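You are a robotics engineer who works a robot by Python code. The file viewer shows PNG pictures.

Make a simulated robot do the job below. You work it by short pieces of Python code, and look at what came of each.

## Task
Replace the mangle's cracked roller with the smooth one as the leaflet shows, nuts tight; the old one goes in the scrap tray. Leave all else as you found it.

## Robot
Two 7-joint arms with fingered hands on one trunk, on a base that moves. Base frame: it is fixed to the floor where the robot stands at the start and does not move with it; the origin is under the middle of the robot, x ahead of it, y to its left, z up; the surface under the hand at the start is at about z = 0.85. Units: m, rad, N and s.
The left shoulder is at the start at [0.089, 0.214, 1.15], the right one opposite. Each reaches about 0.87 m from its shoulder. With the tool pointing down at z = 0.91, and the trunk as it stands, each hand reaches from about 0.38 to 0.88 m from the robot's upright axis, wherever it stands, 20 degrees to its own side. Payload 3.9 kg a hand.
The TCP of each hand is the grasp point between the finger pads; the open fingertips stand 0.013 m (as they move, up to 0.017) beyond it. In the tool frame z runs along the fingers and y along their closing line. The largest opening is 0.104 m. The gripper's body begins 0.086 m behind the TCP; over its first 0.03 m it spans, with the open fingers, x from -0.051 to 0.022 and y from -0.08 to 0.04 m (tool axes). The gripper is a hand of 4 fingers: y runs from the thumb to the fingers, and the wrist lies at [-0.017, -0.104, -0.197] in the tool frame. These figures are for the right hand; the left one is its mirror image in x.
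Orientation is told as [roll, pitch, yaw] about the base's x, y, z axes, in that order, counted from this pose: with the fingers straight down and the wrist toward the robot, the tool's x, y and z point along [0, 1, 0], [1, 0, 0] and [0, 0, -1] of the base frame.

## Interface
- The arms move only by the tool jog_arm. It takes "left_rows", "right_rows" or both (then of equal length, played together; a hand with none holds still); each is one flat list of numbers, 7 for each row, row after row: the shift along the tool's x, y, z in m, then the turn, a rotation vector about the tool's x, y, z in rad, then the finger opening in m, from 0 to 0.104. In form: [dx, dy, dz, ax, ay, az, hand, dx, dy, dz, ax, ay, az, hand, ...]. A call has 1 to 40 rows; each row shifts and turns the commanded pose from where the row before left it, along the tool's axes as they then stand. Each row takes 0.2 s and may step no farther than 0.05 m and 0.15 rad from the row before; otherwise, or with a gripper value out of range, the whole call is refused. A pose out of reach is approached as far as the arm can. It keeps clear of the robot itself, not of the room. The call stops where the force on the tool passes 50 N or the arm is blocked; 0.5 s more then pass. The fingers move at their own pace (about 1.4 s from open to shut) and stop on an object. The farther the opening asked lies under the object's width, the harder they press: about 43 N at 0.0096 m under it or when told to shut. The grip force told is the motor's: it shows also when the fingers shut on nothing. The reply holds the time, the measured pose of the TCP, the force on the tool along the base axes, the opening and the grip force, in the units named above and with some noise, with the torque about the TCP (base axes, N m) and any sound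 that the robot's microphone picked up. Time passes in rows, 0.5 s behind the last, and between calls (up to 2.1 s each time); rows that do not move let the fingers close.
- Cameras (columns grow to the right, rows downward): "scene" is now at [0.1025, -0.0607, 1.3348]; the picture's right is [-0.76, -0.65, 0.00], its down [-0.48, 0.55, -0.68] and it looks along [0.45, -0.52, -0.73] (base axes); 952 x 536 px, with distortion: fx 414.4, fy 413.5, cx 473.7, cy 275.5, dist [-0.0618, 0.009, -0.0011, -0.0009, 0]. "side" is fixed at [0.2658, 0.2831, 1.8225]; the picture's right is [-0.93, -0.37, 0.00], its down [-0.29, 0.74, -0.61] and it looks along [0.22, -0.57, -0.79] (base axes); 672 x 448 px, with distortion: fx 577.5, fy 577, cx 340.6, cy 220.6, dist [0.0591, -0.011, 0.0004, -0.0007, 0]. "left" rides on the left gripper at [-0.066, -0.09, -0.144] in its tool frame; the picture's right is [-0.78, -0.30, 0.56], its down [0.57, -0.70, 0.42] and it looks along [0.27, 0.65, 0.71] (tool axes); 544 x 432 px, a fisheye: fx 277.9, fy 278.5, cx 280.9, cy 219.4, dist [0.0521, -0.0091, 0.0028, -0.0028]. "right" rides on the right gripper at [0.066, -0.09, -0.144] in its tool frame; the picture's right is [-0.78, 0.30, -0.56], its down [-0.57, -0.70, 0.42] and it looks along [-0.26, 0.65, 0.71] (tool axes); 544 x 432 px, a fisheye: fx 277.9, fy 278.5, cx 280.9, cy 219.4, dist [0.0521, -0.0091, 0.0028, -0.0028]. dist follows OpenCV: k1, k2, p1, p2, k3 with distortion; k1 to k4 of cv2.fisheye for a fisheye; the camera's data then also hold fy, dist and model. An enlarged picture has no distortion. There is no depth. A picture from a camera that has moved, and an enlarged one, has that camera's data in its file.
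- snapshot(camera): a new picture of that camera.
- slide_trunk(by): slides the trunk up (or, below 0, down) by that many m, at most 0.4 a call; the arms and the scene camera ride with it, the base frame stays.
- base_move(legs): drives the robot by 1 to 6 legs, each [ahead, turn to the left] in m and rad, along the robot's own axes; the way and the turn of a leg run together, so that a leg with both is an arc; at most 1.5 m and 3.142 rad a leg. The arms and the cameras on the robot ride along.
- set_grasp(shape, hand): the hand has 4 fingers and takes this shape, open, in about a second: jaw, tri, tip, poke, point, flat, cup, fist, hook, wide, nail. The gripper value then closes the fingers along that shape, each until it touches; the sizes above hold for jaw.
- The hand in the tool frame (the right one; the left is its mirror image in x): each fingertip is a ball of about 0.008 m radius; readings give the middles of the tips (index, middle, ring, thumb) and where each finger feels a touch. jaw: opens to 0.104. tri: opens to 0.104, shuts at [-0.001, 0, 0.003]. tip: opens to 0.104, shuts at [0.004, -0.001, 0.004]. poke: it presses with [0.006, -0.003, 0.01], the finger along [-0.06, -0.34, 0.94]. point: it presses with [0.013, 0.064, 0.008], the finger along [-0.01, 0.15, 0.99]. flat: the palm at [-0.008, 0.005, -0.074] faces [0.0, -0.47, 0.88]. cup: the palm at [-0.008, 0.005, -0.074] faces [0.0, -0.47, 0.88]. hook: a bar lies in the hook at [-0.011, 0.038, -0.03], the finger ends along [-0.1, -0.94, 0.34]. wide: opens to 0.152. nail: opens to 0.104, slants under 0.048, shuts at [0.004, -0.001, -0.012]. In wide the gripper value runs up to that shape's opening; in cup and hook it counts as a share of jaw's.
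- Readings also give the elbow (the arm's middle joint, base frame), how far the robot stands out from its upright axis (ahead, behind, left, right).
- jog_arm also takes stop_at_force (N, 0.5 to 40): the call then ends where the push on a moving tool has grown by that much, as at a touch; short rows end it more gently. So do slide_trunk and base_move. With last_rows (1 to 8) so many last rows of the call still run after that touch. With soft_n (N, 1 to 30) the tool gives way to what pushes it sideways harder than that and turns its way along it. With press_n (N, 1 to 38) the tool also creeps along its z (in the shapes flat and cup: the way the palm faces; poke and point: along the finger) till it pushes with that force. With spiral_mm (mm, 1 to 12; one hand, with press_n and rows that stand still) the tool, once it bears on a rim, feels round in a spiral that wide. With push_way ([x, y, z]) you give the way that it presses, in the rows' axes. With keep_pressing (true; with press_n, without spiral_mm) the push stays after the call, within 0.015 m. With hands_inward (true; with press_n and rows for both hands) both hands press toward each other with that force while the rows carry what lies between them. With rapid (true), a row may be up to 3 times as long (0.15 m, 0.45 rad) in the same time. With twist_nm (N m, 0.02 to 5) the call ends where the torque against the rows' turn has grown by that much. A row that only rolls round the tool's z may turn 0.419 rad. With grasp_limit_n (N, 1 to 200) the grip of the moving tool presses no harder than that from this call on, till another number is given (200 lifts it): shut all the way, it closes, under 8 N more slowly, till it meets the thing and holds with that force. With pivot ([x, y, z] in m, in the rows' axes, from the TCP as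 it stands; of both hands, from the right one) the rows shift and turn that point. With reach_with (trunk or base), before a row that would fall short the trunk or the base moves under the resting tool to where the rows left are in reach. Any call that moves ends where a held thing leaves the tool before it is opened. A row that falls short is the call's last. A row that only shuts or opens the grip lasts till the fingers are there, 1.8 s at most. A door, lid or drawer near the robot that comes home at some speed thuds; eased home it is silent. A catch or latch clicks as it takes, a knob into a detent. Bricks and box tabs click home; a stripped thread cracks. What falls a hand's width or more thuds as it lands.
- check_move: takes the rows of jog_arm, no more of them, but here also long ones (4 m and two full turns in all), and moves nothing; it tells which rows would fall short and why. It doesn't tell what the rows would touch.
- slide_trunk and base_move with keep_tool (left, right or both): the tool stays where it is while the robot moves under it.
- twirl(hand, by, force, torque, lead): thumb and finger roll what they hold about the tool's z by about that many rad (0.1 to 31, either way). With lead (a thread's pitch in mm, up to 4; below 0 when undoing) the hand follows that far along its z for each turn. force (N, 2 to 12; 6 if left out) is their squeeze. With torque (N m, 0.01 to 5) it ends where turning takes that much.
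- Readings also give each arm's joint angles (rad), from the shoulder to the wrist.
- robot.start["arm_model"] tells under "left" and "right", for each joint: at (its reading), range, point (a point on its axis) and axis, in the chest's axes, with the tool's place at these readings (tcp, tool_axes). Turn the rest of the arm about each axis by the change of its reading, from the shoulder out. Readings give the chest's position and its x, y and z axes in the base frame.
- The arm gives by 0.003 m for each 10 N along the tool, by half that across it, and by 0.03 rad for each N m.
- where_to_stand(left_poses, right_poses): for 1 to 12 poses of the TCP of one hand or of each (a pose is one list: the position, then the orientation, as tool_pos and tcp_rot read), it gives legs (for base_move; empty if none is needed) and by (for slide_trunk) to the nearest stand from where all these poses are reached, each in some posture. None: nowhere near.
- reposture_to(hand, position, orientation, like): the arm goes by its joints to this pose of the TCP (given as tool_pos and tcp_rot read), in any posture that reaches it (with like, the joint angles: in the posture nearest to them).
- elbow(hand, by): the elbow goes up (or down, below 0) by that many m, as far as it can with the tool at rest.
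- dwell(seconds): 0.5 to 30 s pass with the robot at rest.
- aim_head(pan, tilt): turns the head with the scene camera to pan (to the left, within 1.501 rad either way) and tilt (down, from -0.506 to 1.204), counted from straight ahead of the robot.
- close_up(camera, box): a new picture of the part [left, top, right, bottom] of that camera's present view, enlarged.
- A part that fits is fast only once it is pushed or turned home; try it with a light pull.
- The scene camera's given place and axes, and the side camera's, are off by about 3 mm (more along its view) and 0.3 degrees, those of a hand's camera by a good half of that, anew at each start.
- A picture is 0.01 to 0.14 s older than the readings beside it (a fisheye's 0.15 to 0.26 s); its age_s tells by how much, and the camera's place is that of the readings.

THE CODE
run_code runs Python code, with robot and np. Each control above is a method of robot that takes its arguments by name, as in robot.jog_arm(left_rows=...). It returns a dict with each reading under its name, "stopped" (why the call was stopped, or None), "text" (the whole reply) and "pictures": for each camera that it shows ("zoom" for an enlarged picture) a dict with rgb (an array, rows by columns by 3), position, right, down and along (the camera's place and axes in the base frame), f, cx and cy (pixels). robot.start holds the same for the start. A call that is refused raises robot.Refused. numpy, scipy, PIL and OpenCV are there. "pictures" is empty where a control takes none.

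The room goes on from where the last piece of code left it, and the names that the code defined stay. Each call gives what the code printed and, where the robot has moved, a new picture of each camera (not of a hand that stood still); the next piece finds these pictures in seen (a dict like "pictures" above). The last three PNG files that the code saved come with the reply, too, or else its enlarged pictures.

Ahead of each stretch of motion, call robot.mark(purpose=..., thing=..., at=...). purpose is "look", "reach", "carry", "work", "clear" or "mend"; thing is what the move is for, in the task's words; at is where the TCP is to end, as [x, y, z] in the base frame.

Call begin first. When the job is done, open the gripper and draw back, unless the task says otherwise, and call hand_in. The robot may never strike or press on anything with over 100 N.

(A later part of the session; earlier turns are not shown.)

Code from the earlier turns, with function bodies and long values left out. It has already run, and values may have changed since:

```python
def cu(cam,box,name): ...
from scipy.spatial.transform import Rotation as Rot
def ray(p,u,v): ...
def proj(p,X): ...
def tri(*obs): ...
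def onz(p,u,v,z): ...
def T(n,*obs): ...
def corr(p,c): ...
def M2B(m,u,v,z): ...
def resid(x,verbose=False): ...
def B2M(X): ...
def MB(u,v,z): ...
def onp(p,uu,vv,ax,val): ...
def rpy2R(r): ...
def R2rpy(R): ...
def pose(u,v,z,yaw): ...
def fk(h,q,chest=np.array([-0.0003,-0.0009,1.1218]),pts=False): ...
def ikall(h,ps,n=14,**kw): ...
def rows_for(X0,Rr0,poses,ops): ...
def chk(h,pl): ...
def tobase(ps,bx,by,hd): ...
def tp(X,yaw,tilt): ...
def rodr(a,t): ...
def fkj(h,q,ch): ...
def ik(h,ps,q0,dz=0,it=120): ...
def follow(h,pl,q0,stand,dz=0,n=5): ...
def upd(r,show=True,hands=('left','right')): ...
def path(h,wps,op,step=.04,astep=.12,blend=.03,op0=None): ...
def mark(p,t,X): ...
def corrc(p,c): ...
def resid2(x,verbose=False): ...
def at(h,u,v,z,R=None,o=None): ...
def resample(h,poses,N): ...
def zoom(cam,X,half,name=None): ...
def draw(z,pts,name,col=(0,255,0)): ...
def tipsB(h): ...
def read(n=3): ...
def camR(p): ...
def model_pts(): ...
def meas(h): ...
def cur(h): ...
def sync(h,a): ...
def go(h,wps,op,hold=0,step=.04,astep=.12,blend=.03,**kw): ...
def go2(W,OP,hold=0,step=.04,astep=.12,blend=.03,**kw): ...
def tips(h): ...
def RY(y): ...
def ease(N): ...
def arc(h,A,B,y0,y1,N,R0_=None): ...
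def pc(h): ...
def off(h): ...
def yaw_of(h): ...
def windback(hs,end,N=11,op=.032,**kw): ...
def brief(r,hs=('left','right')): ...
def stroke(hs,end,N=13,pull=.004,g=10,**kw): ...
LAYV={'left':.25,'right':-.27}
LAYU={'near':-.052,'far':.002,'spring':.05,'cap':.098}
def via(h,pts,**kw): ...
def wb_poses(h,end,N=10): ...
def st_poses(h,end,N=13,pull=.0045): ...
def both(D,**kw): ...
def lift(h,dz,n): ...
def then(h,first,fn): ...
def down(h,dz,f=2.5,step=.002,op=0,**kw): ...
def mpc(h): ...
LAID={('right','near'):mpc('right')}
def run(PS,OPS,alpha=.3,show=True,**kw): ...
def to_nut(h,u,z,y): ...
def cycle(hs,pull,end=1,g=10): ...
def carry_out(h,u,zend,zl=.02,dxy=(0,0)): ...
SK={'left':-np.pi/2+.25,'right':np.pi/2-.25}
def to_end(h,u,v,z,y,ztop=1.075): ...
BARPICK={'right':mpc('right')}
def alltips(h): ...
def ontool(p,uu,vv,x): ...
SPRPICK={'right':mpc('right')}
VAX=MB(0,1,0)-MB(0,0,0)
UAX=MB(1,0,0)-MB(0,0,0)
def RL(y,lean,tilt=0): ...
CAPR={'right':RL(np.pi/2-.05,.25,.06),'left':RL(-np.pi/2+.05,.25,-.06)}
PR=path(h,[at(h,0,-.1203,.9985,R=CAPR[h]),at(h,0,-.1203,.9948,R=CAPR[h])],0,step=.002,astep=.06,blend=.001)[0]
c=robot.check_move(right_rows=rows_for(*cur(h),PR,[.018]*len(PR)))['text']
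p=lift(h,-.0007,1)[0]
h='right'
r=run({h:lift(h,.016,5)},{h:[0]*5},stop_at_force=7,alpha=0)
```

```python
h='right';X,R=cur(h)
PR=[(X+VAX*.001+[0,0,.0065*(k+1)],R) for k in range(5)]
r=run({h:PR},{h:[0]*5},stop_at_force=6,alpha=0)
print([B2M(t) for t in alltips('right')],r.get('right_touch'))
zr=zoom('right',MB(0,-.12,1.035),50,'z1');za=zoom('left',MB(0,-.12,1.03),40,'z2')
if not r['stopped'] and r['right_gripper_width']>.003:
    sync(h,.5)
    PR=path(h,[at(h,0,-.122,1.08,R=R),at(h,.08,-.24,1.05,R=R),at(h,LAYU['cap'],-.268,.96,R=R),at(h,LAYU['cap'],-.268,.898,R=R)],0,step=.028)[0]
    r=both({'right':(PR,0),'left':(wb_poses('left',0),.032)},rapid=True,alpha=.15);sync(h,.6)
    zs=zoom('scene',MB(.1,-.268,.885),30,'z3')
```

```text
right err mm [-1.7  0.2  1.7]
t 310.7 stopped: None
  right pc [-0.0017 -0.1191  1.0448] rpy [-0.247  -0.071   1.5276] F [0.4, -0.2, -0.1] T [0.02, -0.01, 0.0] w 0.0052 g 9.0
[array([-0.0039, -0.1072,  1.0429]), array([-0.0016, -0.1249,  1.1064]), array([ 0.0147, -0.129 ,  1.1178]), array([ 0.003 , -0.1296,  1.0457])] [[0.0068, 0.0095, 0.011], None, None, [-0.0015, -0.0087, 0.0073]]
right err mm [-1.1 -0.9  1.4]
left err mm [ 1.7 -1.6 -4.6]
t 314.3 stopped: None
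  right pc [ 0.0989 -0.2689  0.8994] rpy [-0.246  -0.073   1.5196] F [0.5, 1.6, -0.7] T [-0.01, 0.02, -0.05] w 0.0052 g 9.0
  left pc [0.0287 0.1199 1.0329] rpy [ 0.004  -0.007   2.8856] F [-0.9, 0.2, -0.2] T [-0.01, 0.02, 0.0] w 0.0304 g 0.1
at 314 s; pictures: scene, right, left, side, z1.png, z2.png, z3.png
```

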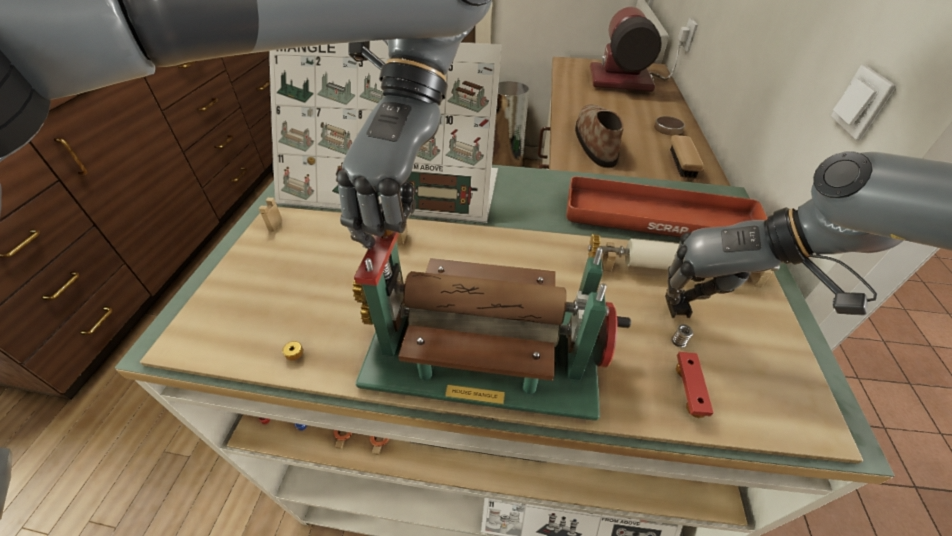

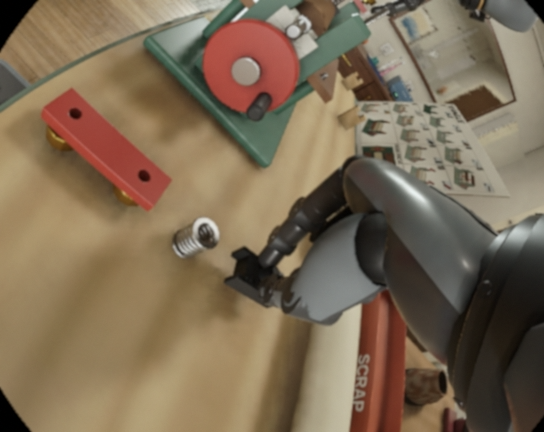

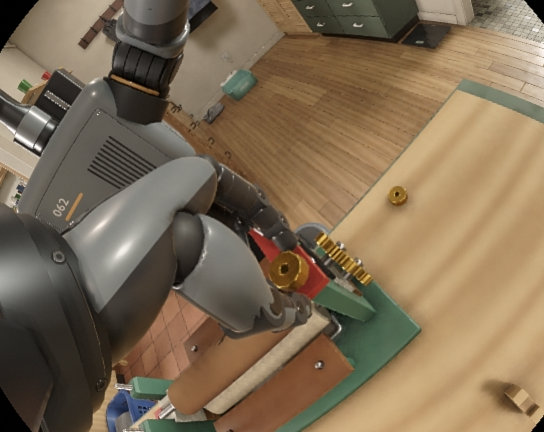

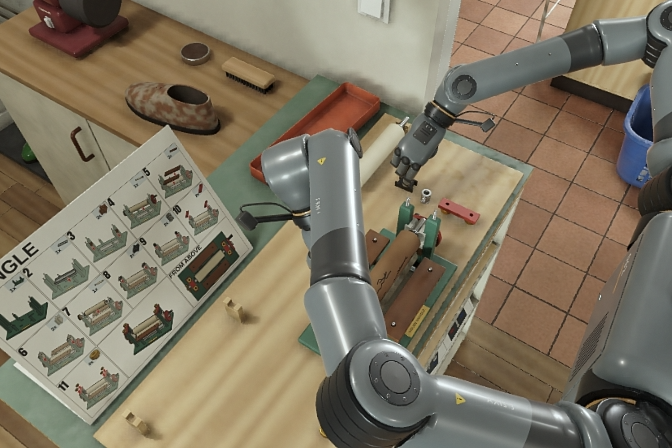

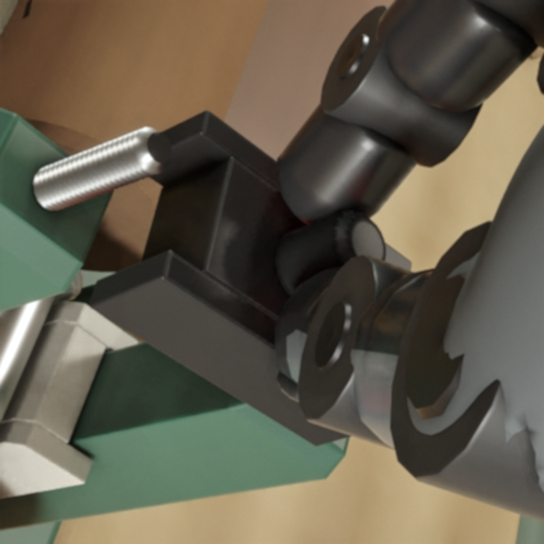

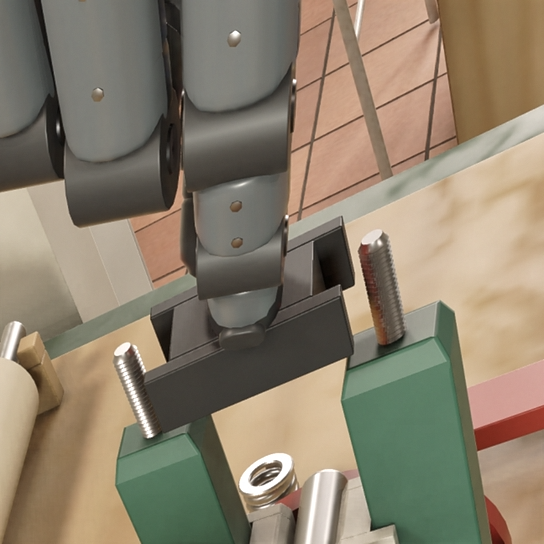

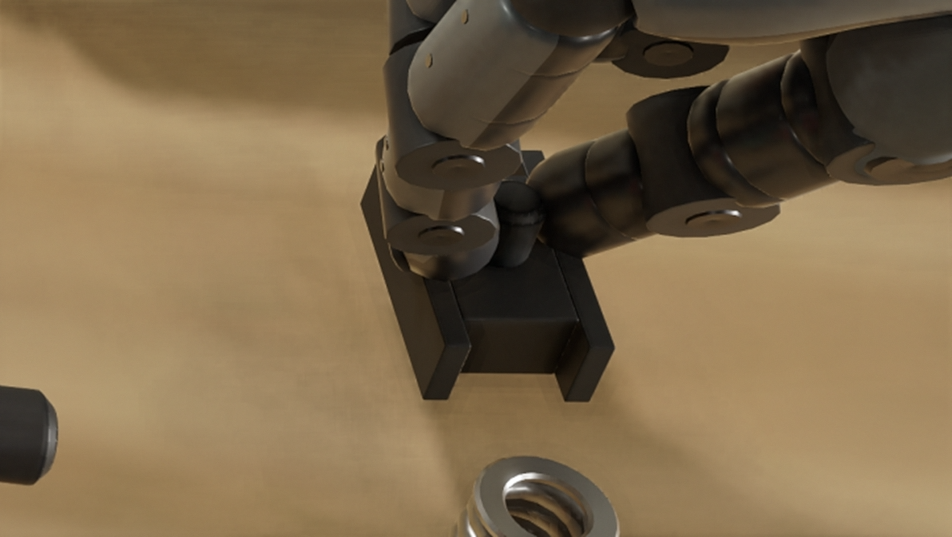

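```python
r=down('right',.026,2,step=.0024)
LAID[('right','cap')]=mpc('right')
sync('left',.6)
h='right';mark('clear','bearing cap',at(h,.08,-.27,1.0)[0])
P1=[cur(h)]*2+lift(h,.02,2)
PR=then(h,P1,lambda:path(h,[at(h,.09,-.275,.98,R=RL(1.3,.1)),at(h,.06,-.27,1.09,R=RY(.9))],0,step=.03,astep=.12)[0])
PL=st_poses('left',1,pull=.0045);PL=[(PL[0][0]+[0,0,.003],PL[0][1])]*2+PL[1:]
r=both({'right':(PR,[.02]*5+[.07]*(len(PR)-5)),'left':(PL,[.032]+[0]*(len(PL)-1))},rapid=True,alpha=0,grasp_limit_n=10);brief(r,['left'])
zs=zoom('scene',MB(.08,-.268,.875),36,'z1');zs2=zoom('scene',MB(.027,.12,1.035),32,'z2')
```

```text
right err mm [ 0.   1.1 -0.1]
t 316.5 stopped: stopped in row 8 (right hand): the force on the tool changed by as much as was asked; the commanded pose now lies on the row's line, as far along as the tool got
  right pc [ 0.0993 -0.2675  0.8823] rpy [-0.246  -0.073   1.5196] F [0.5, 0.1, 0.4] T [-0.02, 0.01, 0.02] w 0.0052 g 9.6
right err mm [0.3 0.9 1.9]
left err mm [-0.  -1.6 -1.2]
t 320.6 stopped: None
  right pc [ 0.0603 -0.2691  1.0919] rpy [0.003  0.001  0.9026] F [0.24, -0.3, 0.04] T [-0.04, 0.0, 0.0] w 0.0708 g 0.1
  left pc [0.027  0.1198 1.0412] rpy [-0.007  -0.001  -0.8984] F [0.5, -0.14, -0.02] T [0.0, 0.02, 0.0] w 0.0192 g 9.9
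left turns 4.38 pc [0.027  0.1198 1.0412] F [0.5, -0.14, -0.02] Tz 0.0 w 0.0192 g 9.9
at 321 s; pictures: scene, right, left, side, z1.png, z2.png
```

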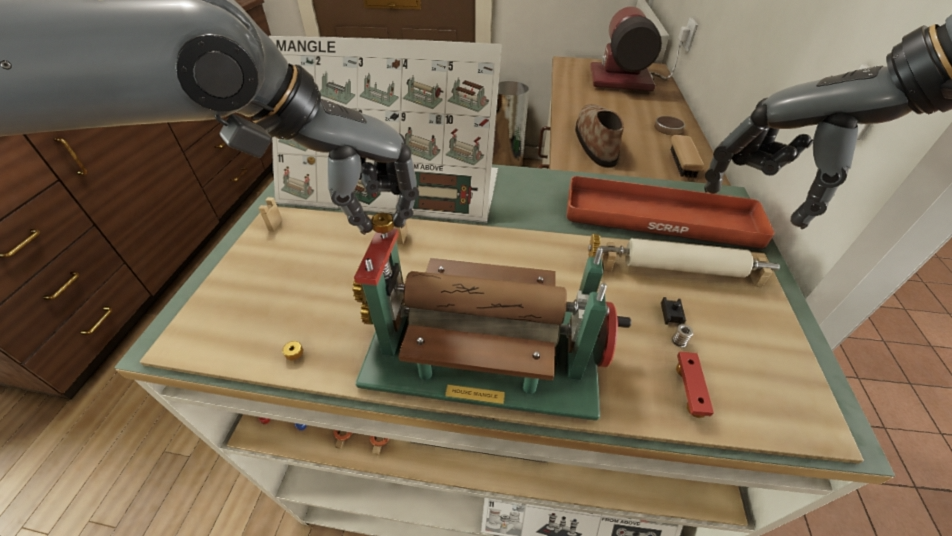

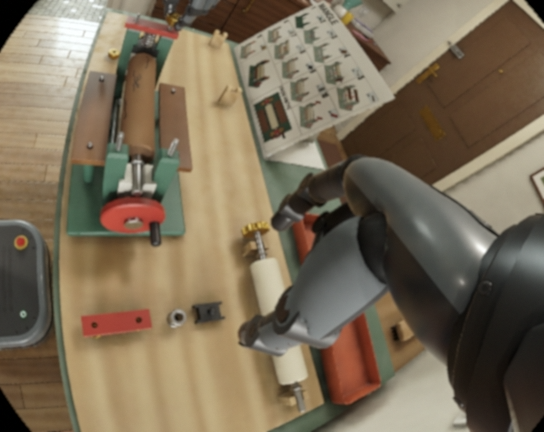

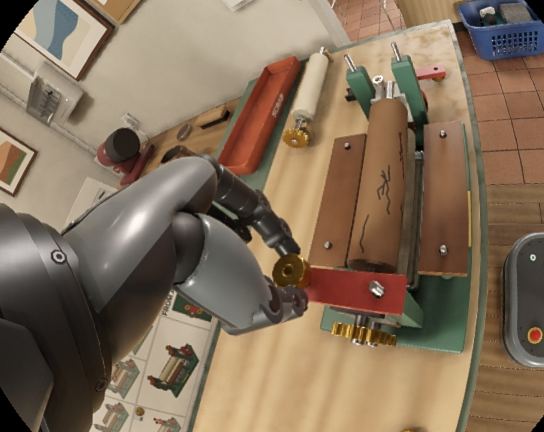

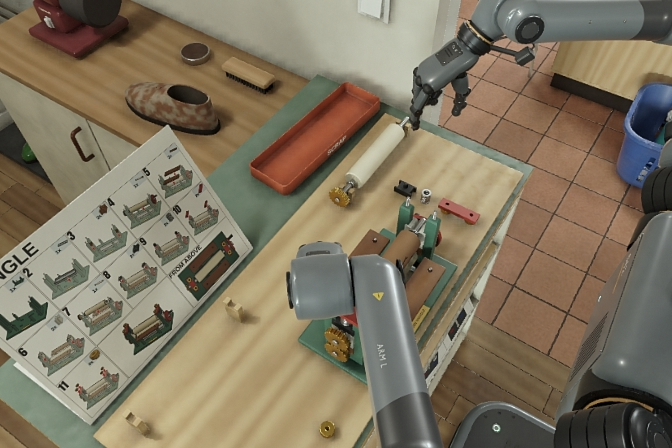

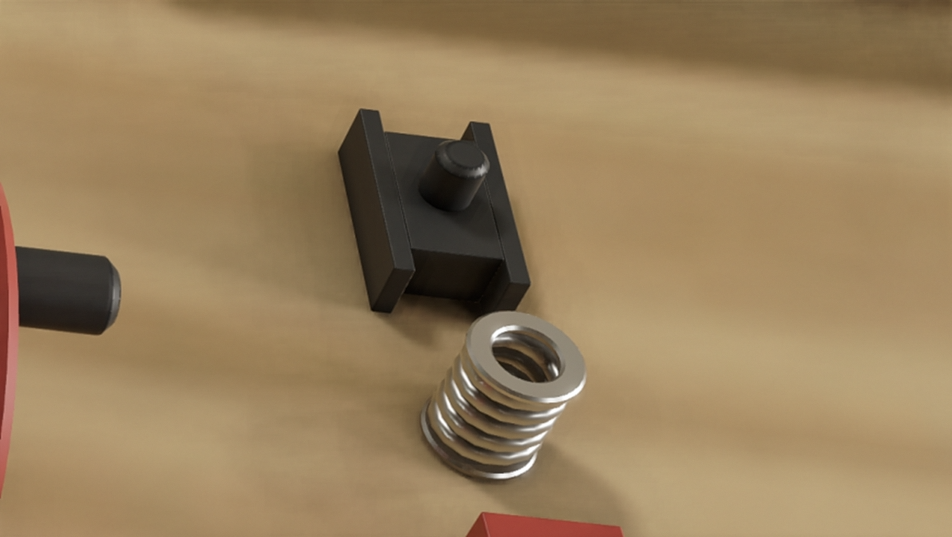

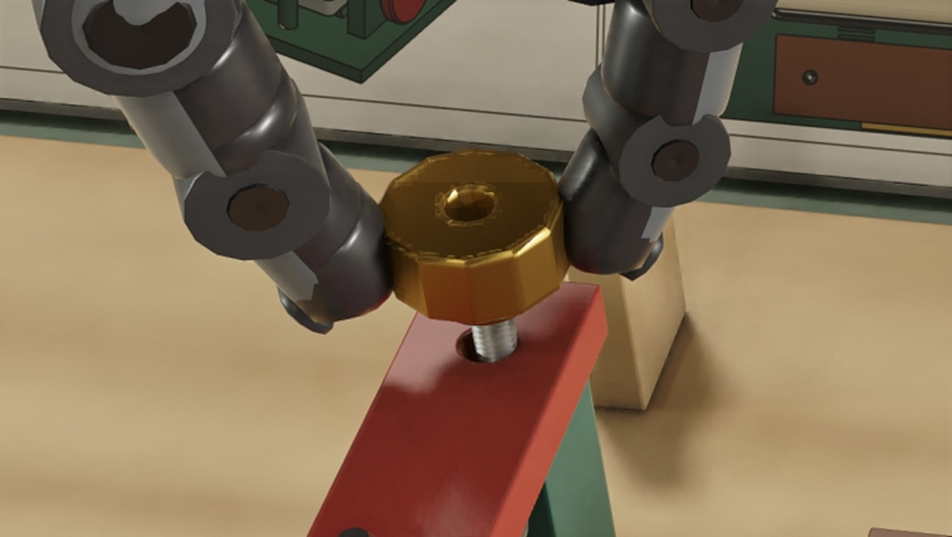

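```python
capR=dict(peg=onp(zs,463,156,2,.8846),a=onp(zs,361,109,2,.8716),b=onp(zs,394,268,2,.8716),c=onp(zs,530,284,2,.8716),d=onp(zs,490,123,2,.8716));print(capR)
sprR=onp(zs,527,354,2,.8845);print(sprR)
h='left';mark('carry','nut',at(h,.0055,.2504,.873)[0]);LAYV['left']=.2504
r=both({'left':(carry_out(h,.0055,.884),0)},rapid=True,alpha=.6)
r=down('left',.02,2)
LAID[('left','far')]=mpc('left')
zl=zoom('left',MB(-.02,LAYV[h],.87),70,'z1')
```

```text
{'peg': array([ 0.1001, -0.2667,  0.8846]), 'a': array([ 0.1223, -0.2554,  0.8716]), 'b': array([ 0.0807, -0.2546,  0.8716]), 'c': array([ 0.0805, -0.2799,  0.8716]), 'd': array([ 0.1223, -0.2806,  0.8716])}
[ 0.0522 -0.269   0.8845]
left err mm [-2.  -2.1  2. ]
t 323.6 stopped: None
  left pc [0.0035 0.2483 0.886 ] rpy [-0.004   0.005  -1.5674] F [-0.9, -0.4, -1.0] T [0.0, -0.03, 0.02] w 0.019 g 10.2
left err mm [1.4 1.  0.1]
t 325.8 stopped: stopped in row 9 (left hand): the force on the tool changed by as much as was asked; the commanded pose now lies on the row's line, as far along as the tool got
  left pc [0.0057 0.2501 0.8698] rpy [-0.003   0.005  -1.5654] F [-0.6, 1.0, 0.2] T [0.01, 0.0, -0.02] w 0.0187 g 9.7
at 326 s; pictures: scene, left, side, z1.png
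```

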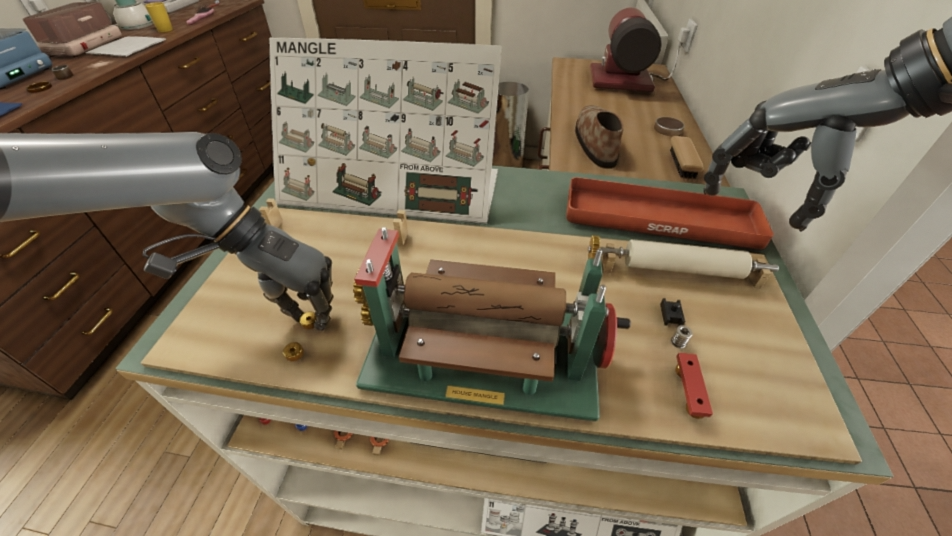

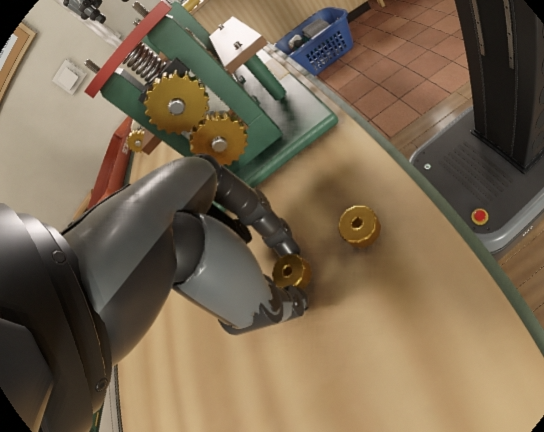

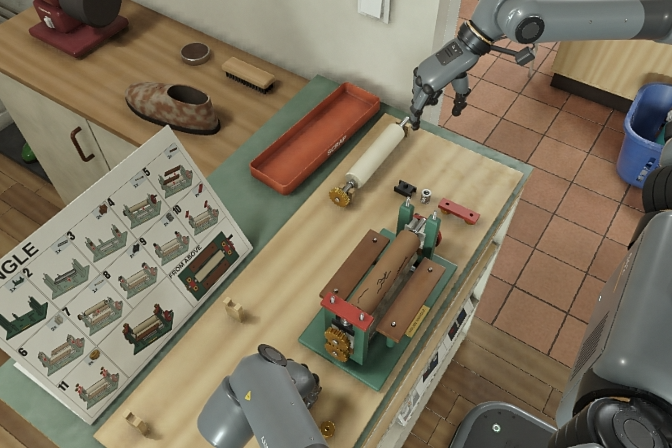

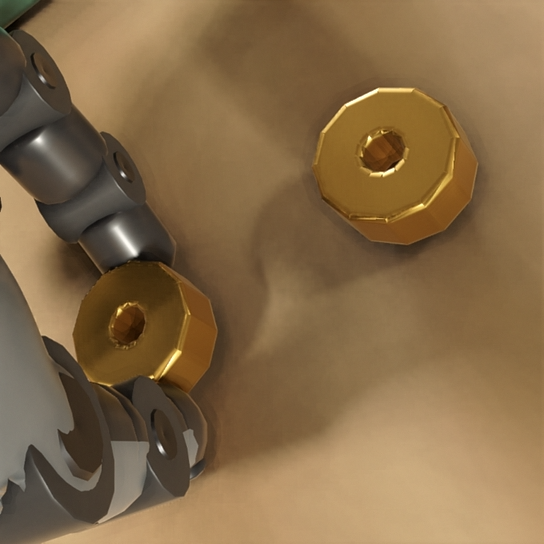

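```python
zg0=zoom('left',MB(0,.151,.945),62,'z1')
zb=zoom('scene',MB(0,.12,1.02),36,'z2')
h='left';sync(h,.4);mark('reach','red bar',at(h,0,.12,1.018)[0])
r=both({h:(to_end(h,0,.1205,1.04,SK[h]),.036)},rapid=True,alpha=.7)
zl=zoom('left',MB(0,.12,1.02),75);draw(zl,[MB(a,.12+b,1.0218) for a in(-.0416,0,.0416) for b in(-.0117,.0117)],'z3')
print(tips(h))
```

```text
left err mm [1.1 1.9 0.2]
t 329.5 stopped: None
  left pc [0.0011 0.1224 1.0402] rpy [-0.001  -0.005  -1.3234] F [0.0, 0.1, 1.1] T [-0.03, 0.03, 0.0] w 0.0367 g 0.0
[[ 0.0028  0.095   1.0394]
 [-0.0011  0.1479  1.0401]]
at 329 s; pictures: scene, left, side, z1.png, z2.png, z3.png
```

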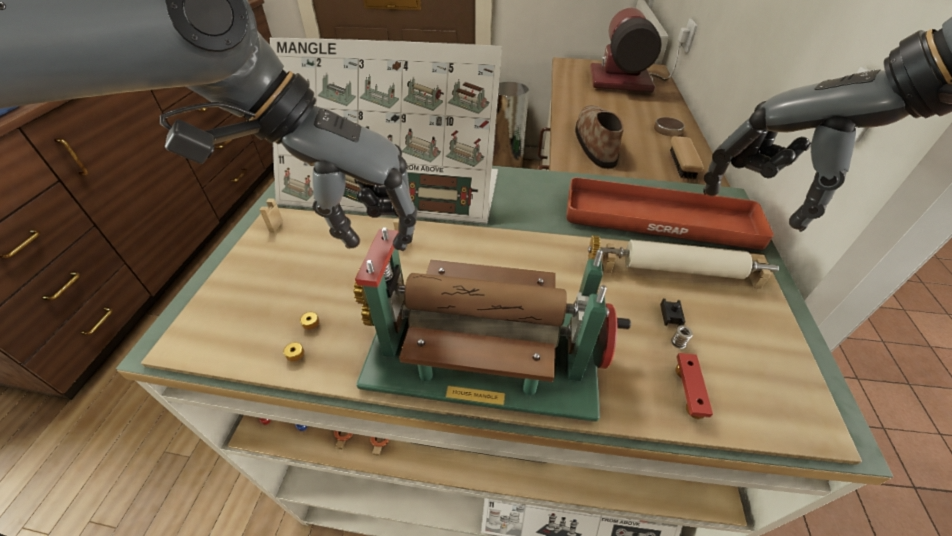

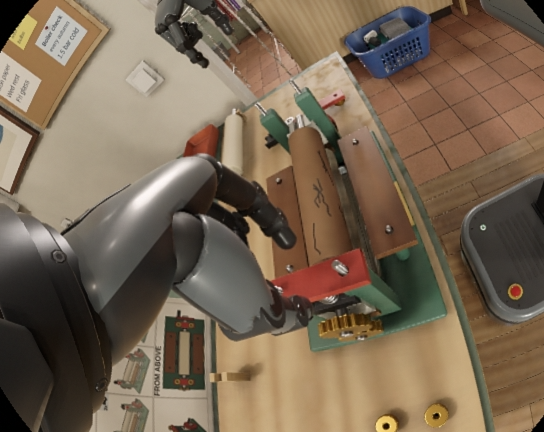

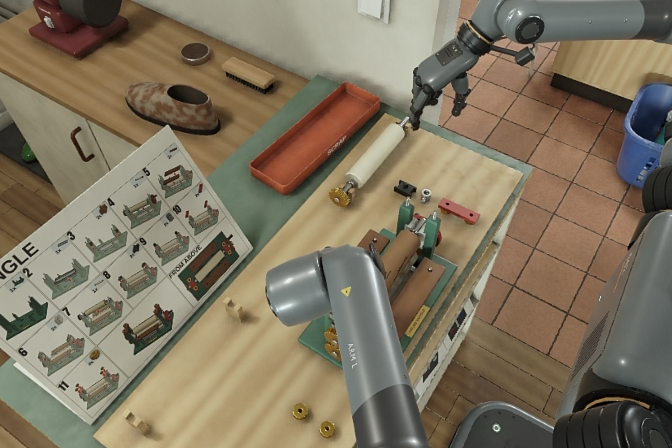

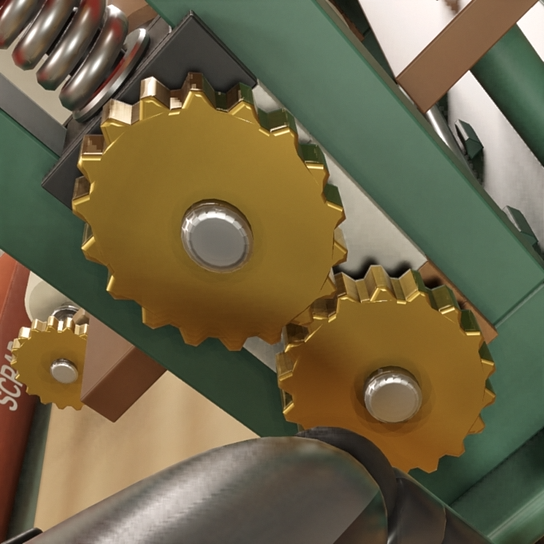

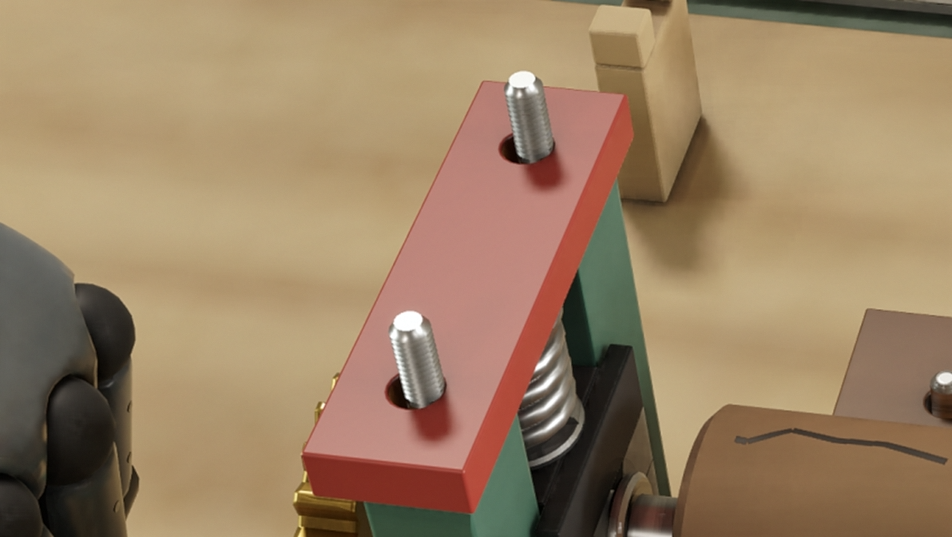

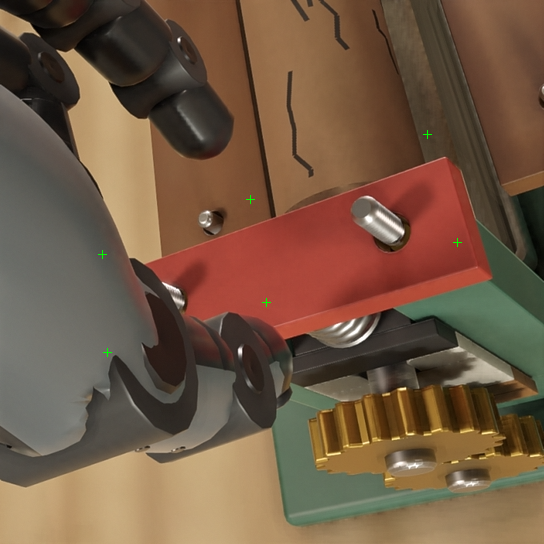

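```python
zl=zoom('left',MB(0,.12,1.02),75);draw(zl,[MB(a,.12+b,1.0218) for a in(-.0416,0,.0416) for b in(-.0117,.0117)]+[MB(-.027,.12,1.036)],'z1');print(zl['age_s'])
zs=zoom('scene',MB(0,.12,1.03),40);draw(zs,alltips('left')+[MB(a,.12,1.036) for a in(-.027,.027)],'z2')
zn=zoom('scene',MB(-.02,.25,.87),36,'z3')
```

```text
0.235
at 329 s; pictures: z1.png, z2.png, z3.png
```

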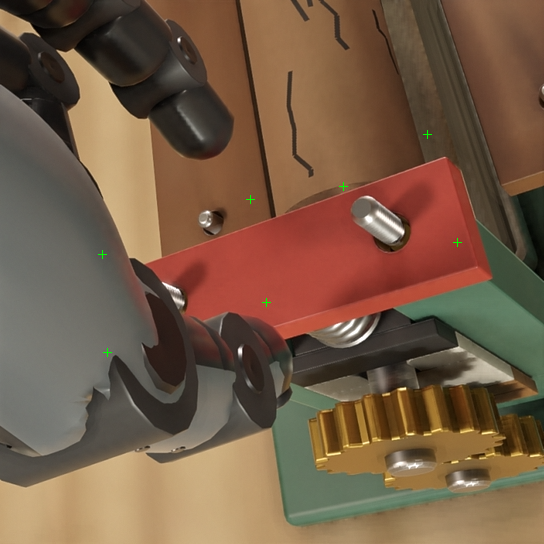

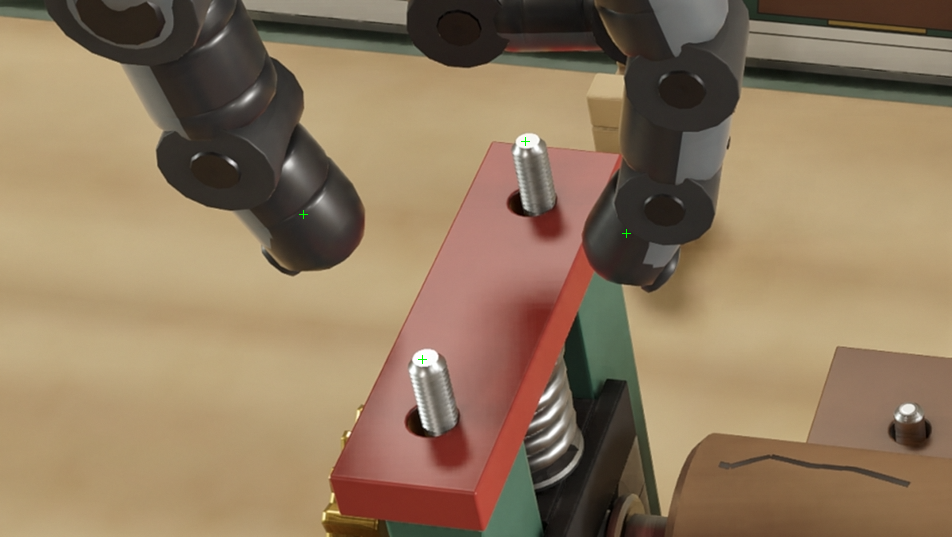

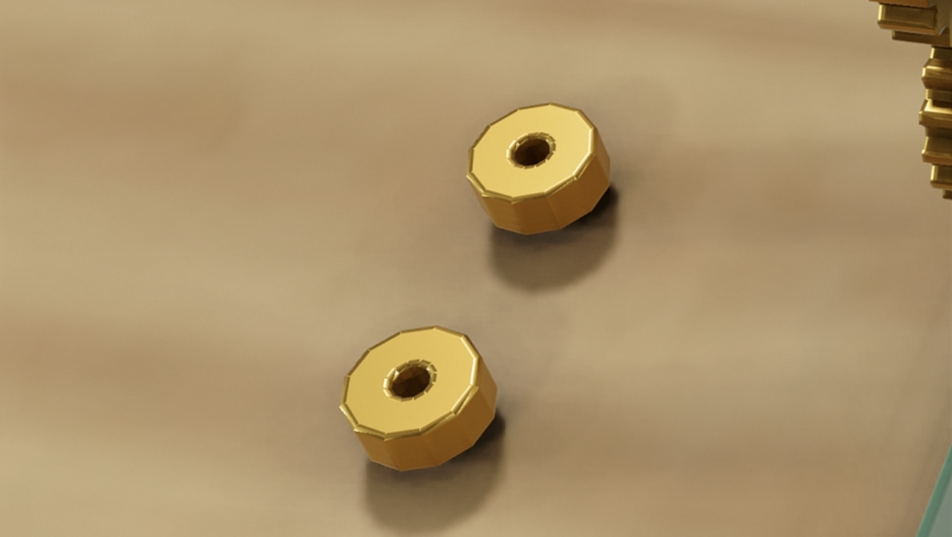

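```python
nL={'far':onp(zn,532,149,2,.8745),'near':onp(zn,410,380,2,.8745)};print(nL)
h='left'
PL=via(h,[(0,.1208,1.018,SK[h])],step=.008)
r=run({h:PL+[PL[-1]]},{h:[.036]*len(PL)+[0]},alpha=0,grasp_limit_n=9)
print(tips(h),r.get('left_touch'));BARPICK[h]=mpc(h)
zs=zoom('scene',MB(0,.12,1.02),40,'z1')
```

```text
{'far': array([0.0063, 0.2504, 0.8745]), 'near': array([-0.0474,  0.2497,  0.8745])}
left err mm [-0.8  1.  -0.3]
t 332.1 stopped: None
  left pc [-0.0008  0.1218  1.0177] rpy [ 0.001   0.004  -1.3224] F [-0.1, -0.1, -0.2] T [-0.04, -0.02, 0.02] w 0.0219 g 7.4
[[-0.0008  0.1039  1.0165]
 [-0.0004  0.1399  1.0181]] [[-0.0071, 0.0094, 0.0039], None, None, [-0.0005, -0.014, 0.0018]]
at 332 s; pictures: scene, left, side, z1.png
```

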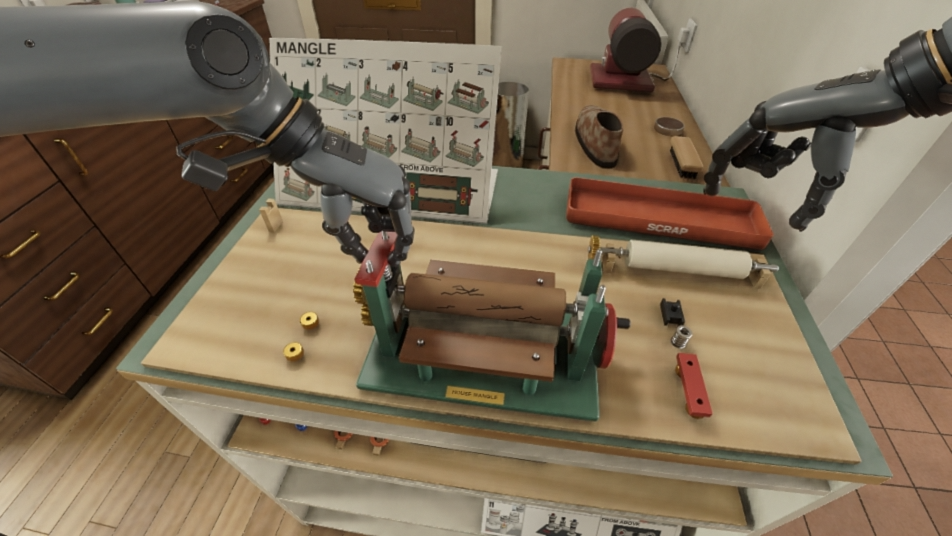

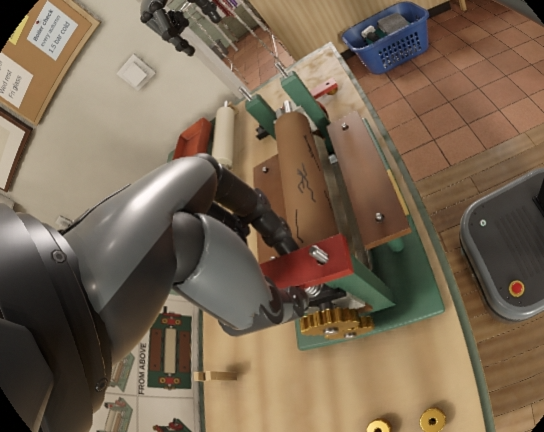

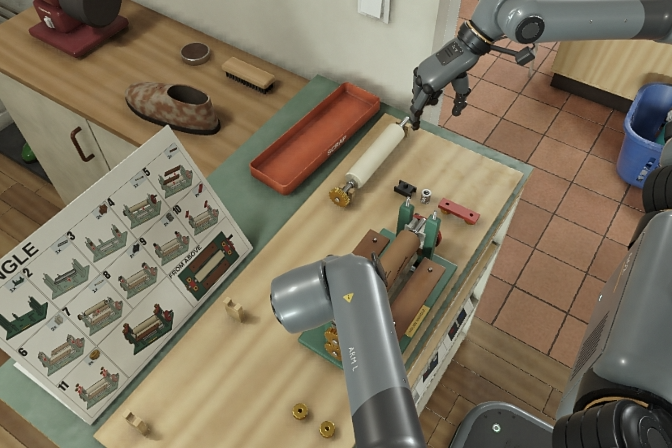

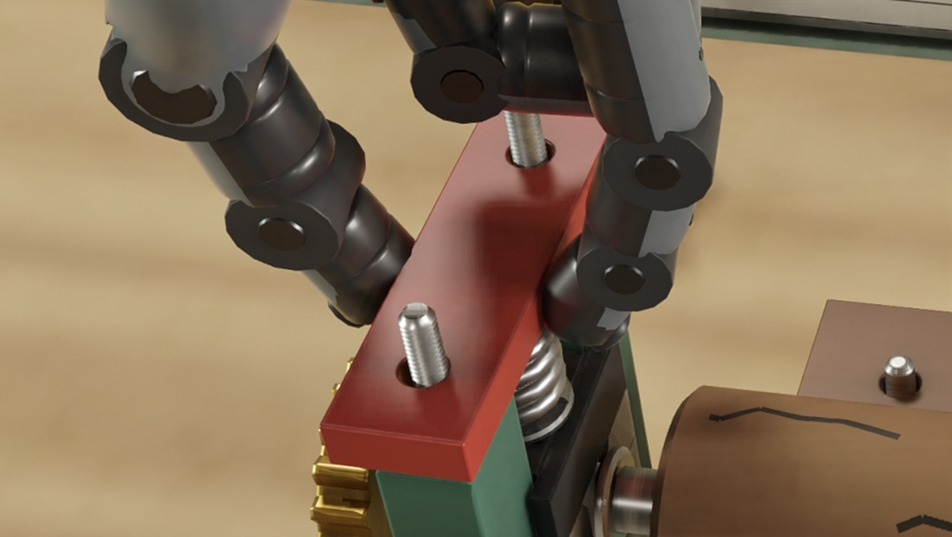

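```python
h='left';mark('carry','red bar',at(h,-.0205,.25,.879)[0])
r=run({h:lift(h,.03,6)},{h:[0]*6},stop_at_force=6,alpha=0)
zs=zoom('scene',MB(0,.12,1.035),40,'z1')
if not r['stopped'] and r['left_gripper_width']>.015:
    sync(h,.5)
    PL=via(h,[(0,.125,1.07,SK[h]),(-.015,.225,1.05,SK[h]),(-.0208,.2505,.96,SK[h]),(-.0208,.2505,.895,SK[h])],step=.03)
    r=both({h:(PL,0)},alpha=.6)
    r=down(h,.024,2,step=.0024);LAID[(h,'bar')]=mpc(h)
    zs=zoom('scene',MB(-.02,.25,.88),40,'z2');zs3=zoom('scene',MB(0,.12,1.0),32);draw(zs3,[MB(0,.12,1.0125)],'z3')
```

```text
left err mm [ 0.3 -0.7  1.5]
t 333.7 stopped: None
  left pc [0.0003 0.1201 1.0495] rpy [ 0.001   0.004  -1.3224] F [-0.7, 0.2, -0.9] T [-0.03, -0.01, 0.02] w 0.0204 g 8.6
left err mm [-1.4 -0.9  0.7]
t 336.4 stopped: None
  left pc [-0.0222  0.2496  0.8957] rpy [ 0.     -0.002  -1.3214] F [-0.3, 0.0, -1.0] T [-0.04, -0.01, -0.01] w 0.0205 g 9.0
left err mm [-0.5  1.   0.1]
t 338.6 stopped: stopped in row 9 (left hand): the force on the tool changed by as much as was asked; the commanded pose now lies on the row's line, as far along as the tool got
  left pc [-0.0221  0.251   0.8808] rpy [ 0.002  -0.002  -1.3214] F [-0.6, 1.1, -0.9] T [-0.04, -0.01, 0.01] w 0.02 g 8.7
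at 339 s; pictures: scene, left, side, z1.png, z2.png, z3.png
```

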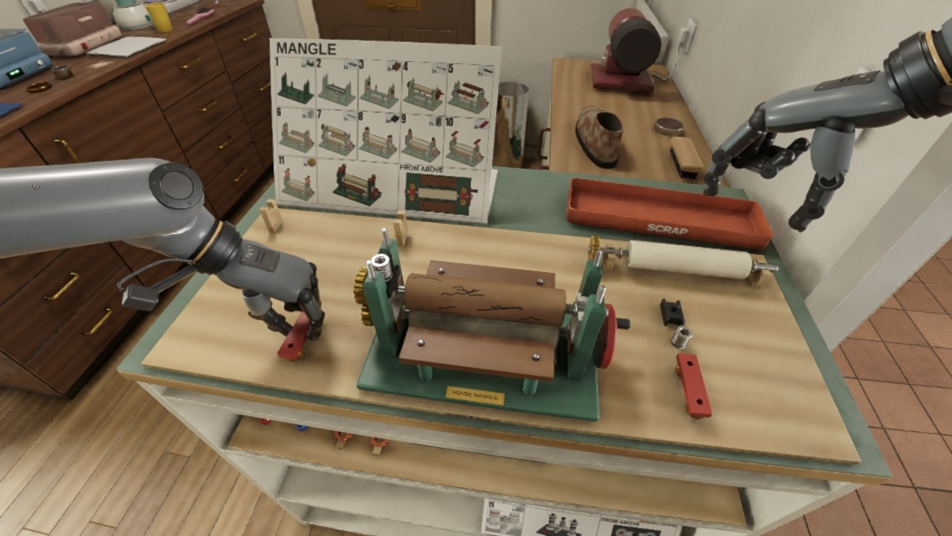

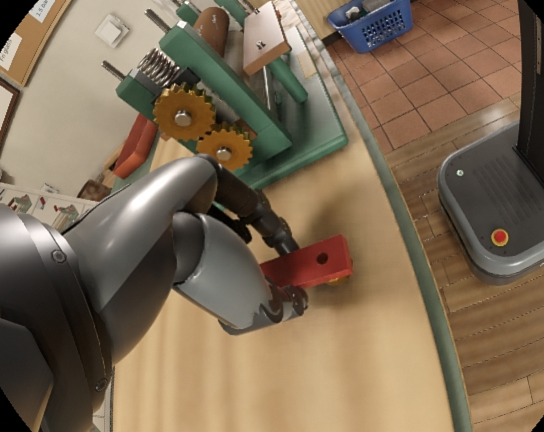

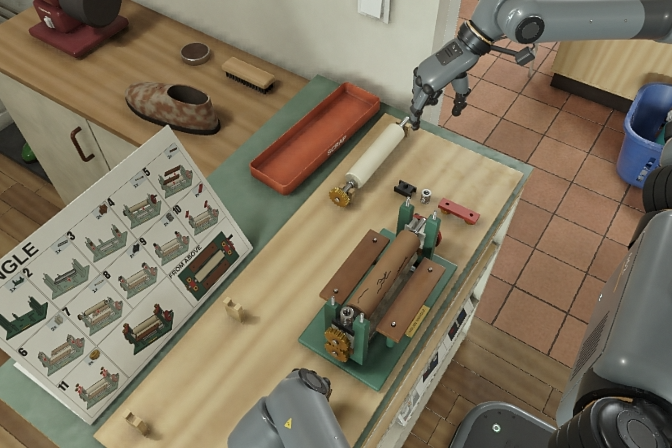

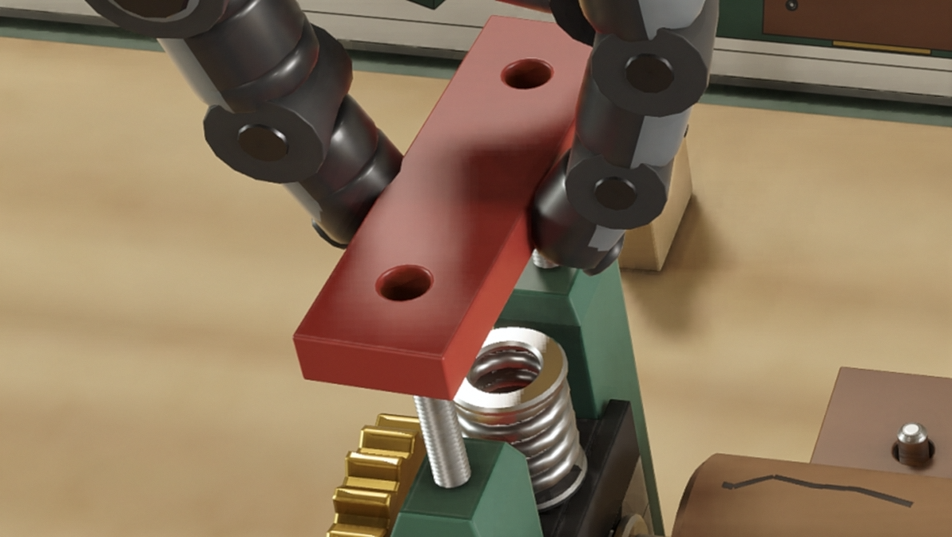

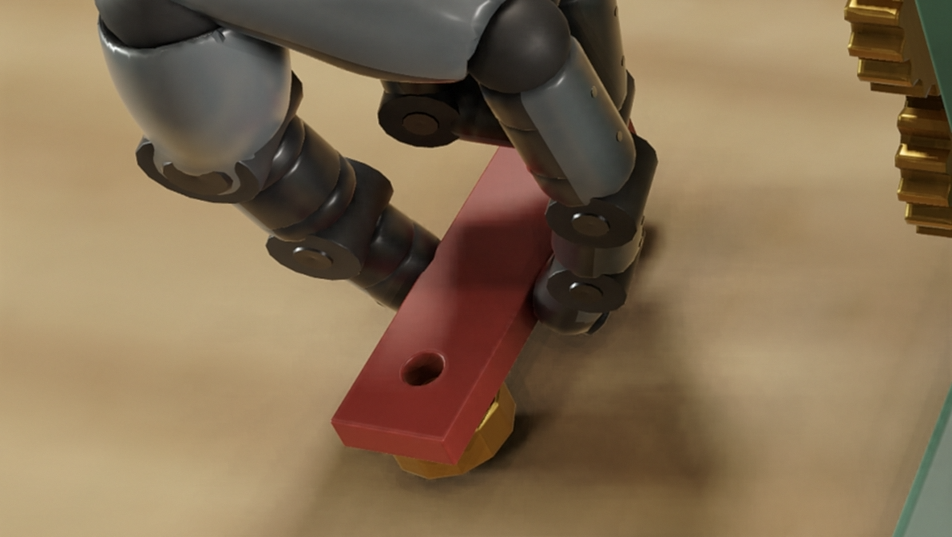

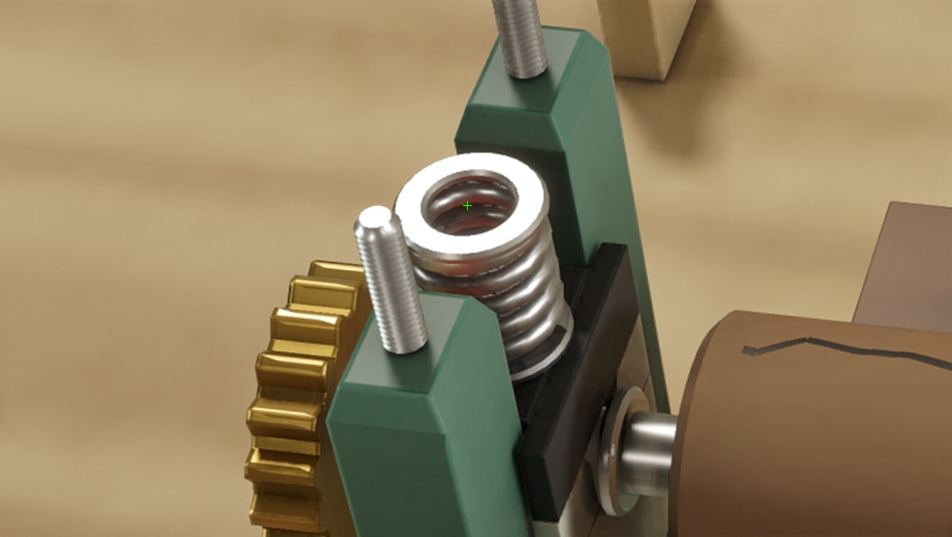

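```python
h='left';sync(h,.4);mark('reach','spring',at(h,0,.12,1.0065)[0])
p=lift(h,-.0012,1)
PL=then(h,p,lambda:to_end(h,0,.12,1.035,SK[h]))
r=both({h:(PL,[0]+[.032]*(len(PL)-1))},rapid=True,alpha=.6)
PL=via(h,[(0.0003,.1198,1.0065,SK[h])],step=.008)
r=run({h:PL+[PL[-1]]},{h:[.032]*len(PL)+[0]},alpha=0,grasp_limit_n=9)
print(tips(h),r.get('left_touch'));SPRPICK[h]=mpc(h)
zs=zoom('scene',MB(0,.12,1.01),36,'z1');zl=zoom('left',MB(0,.12,1.0),60,'z2');zs2=zoom('scene',MB(-.02,.25,.88),40,'z3')
```

```text
left err mm [ 0.1 -3.2 -2.1]
t 342.4 stopped: None
  left pc [0.0001 0.1168 1.0329] rpy [ 0.      0.     -1.3214] F [0.1, 0.3, -0.1] T [-0.02, 0.0, 0.01] w 0.0334 g 0.1
left err mm [ 0.2  1.4 -0.2]
t 345.4 stopped: None
  left pc [0.0005 0.1212 1.0063] rpy [ 0.002  -0.002  -1.3214] F [-0.4, -0.3, 0.2] T [0.01, 0.0, 0.02] w 0.0173 g 9.3
[[-0.0004  0.1049  1.0051]
 [ 0.0011  0.1365  1.007 ]] [[-0.0064, 0.0082, 0.0037], None, None, [0.0001, -0.0108, 0.002]]
at 345 s; pictures: scene, left, side, z1.png, z2.png, z3.png
```

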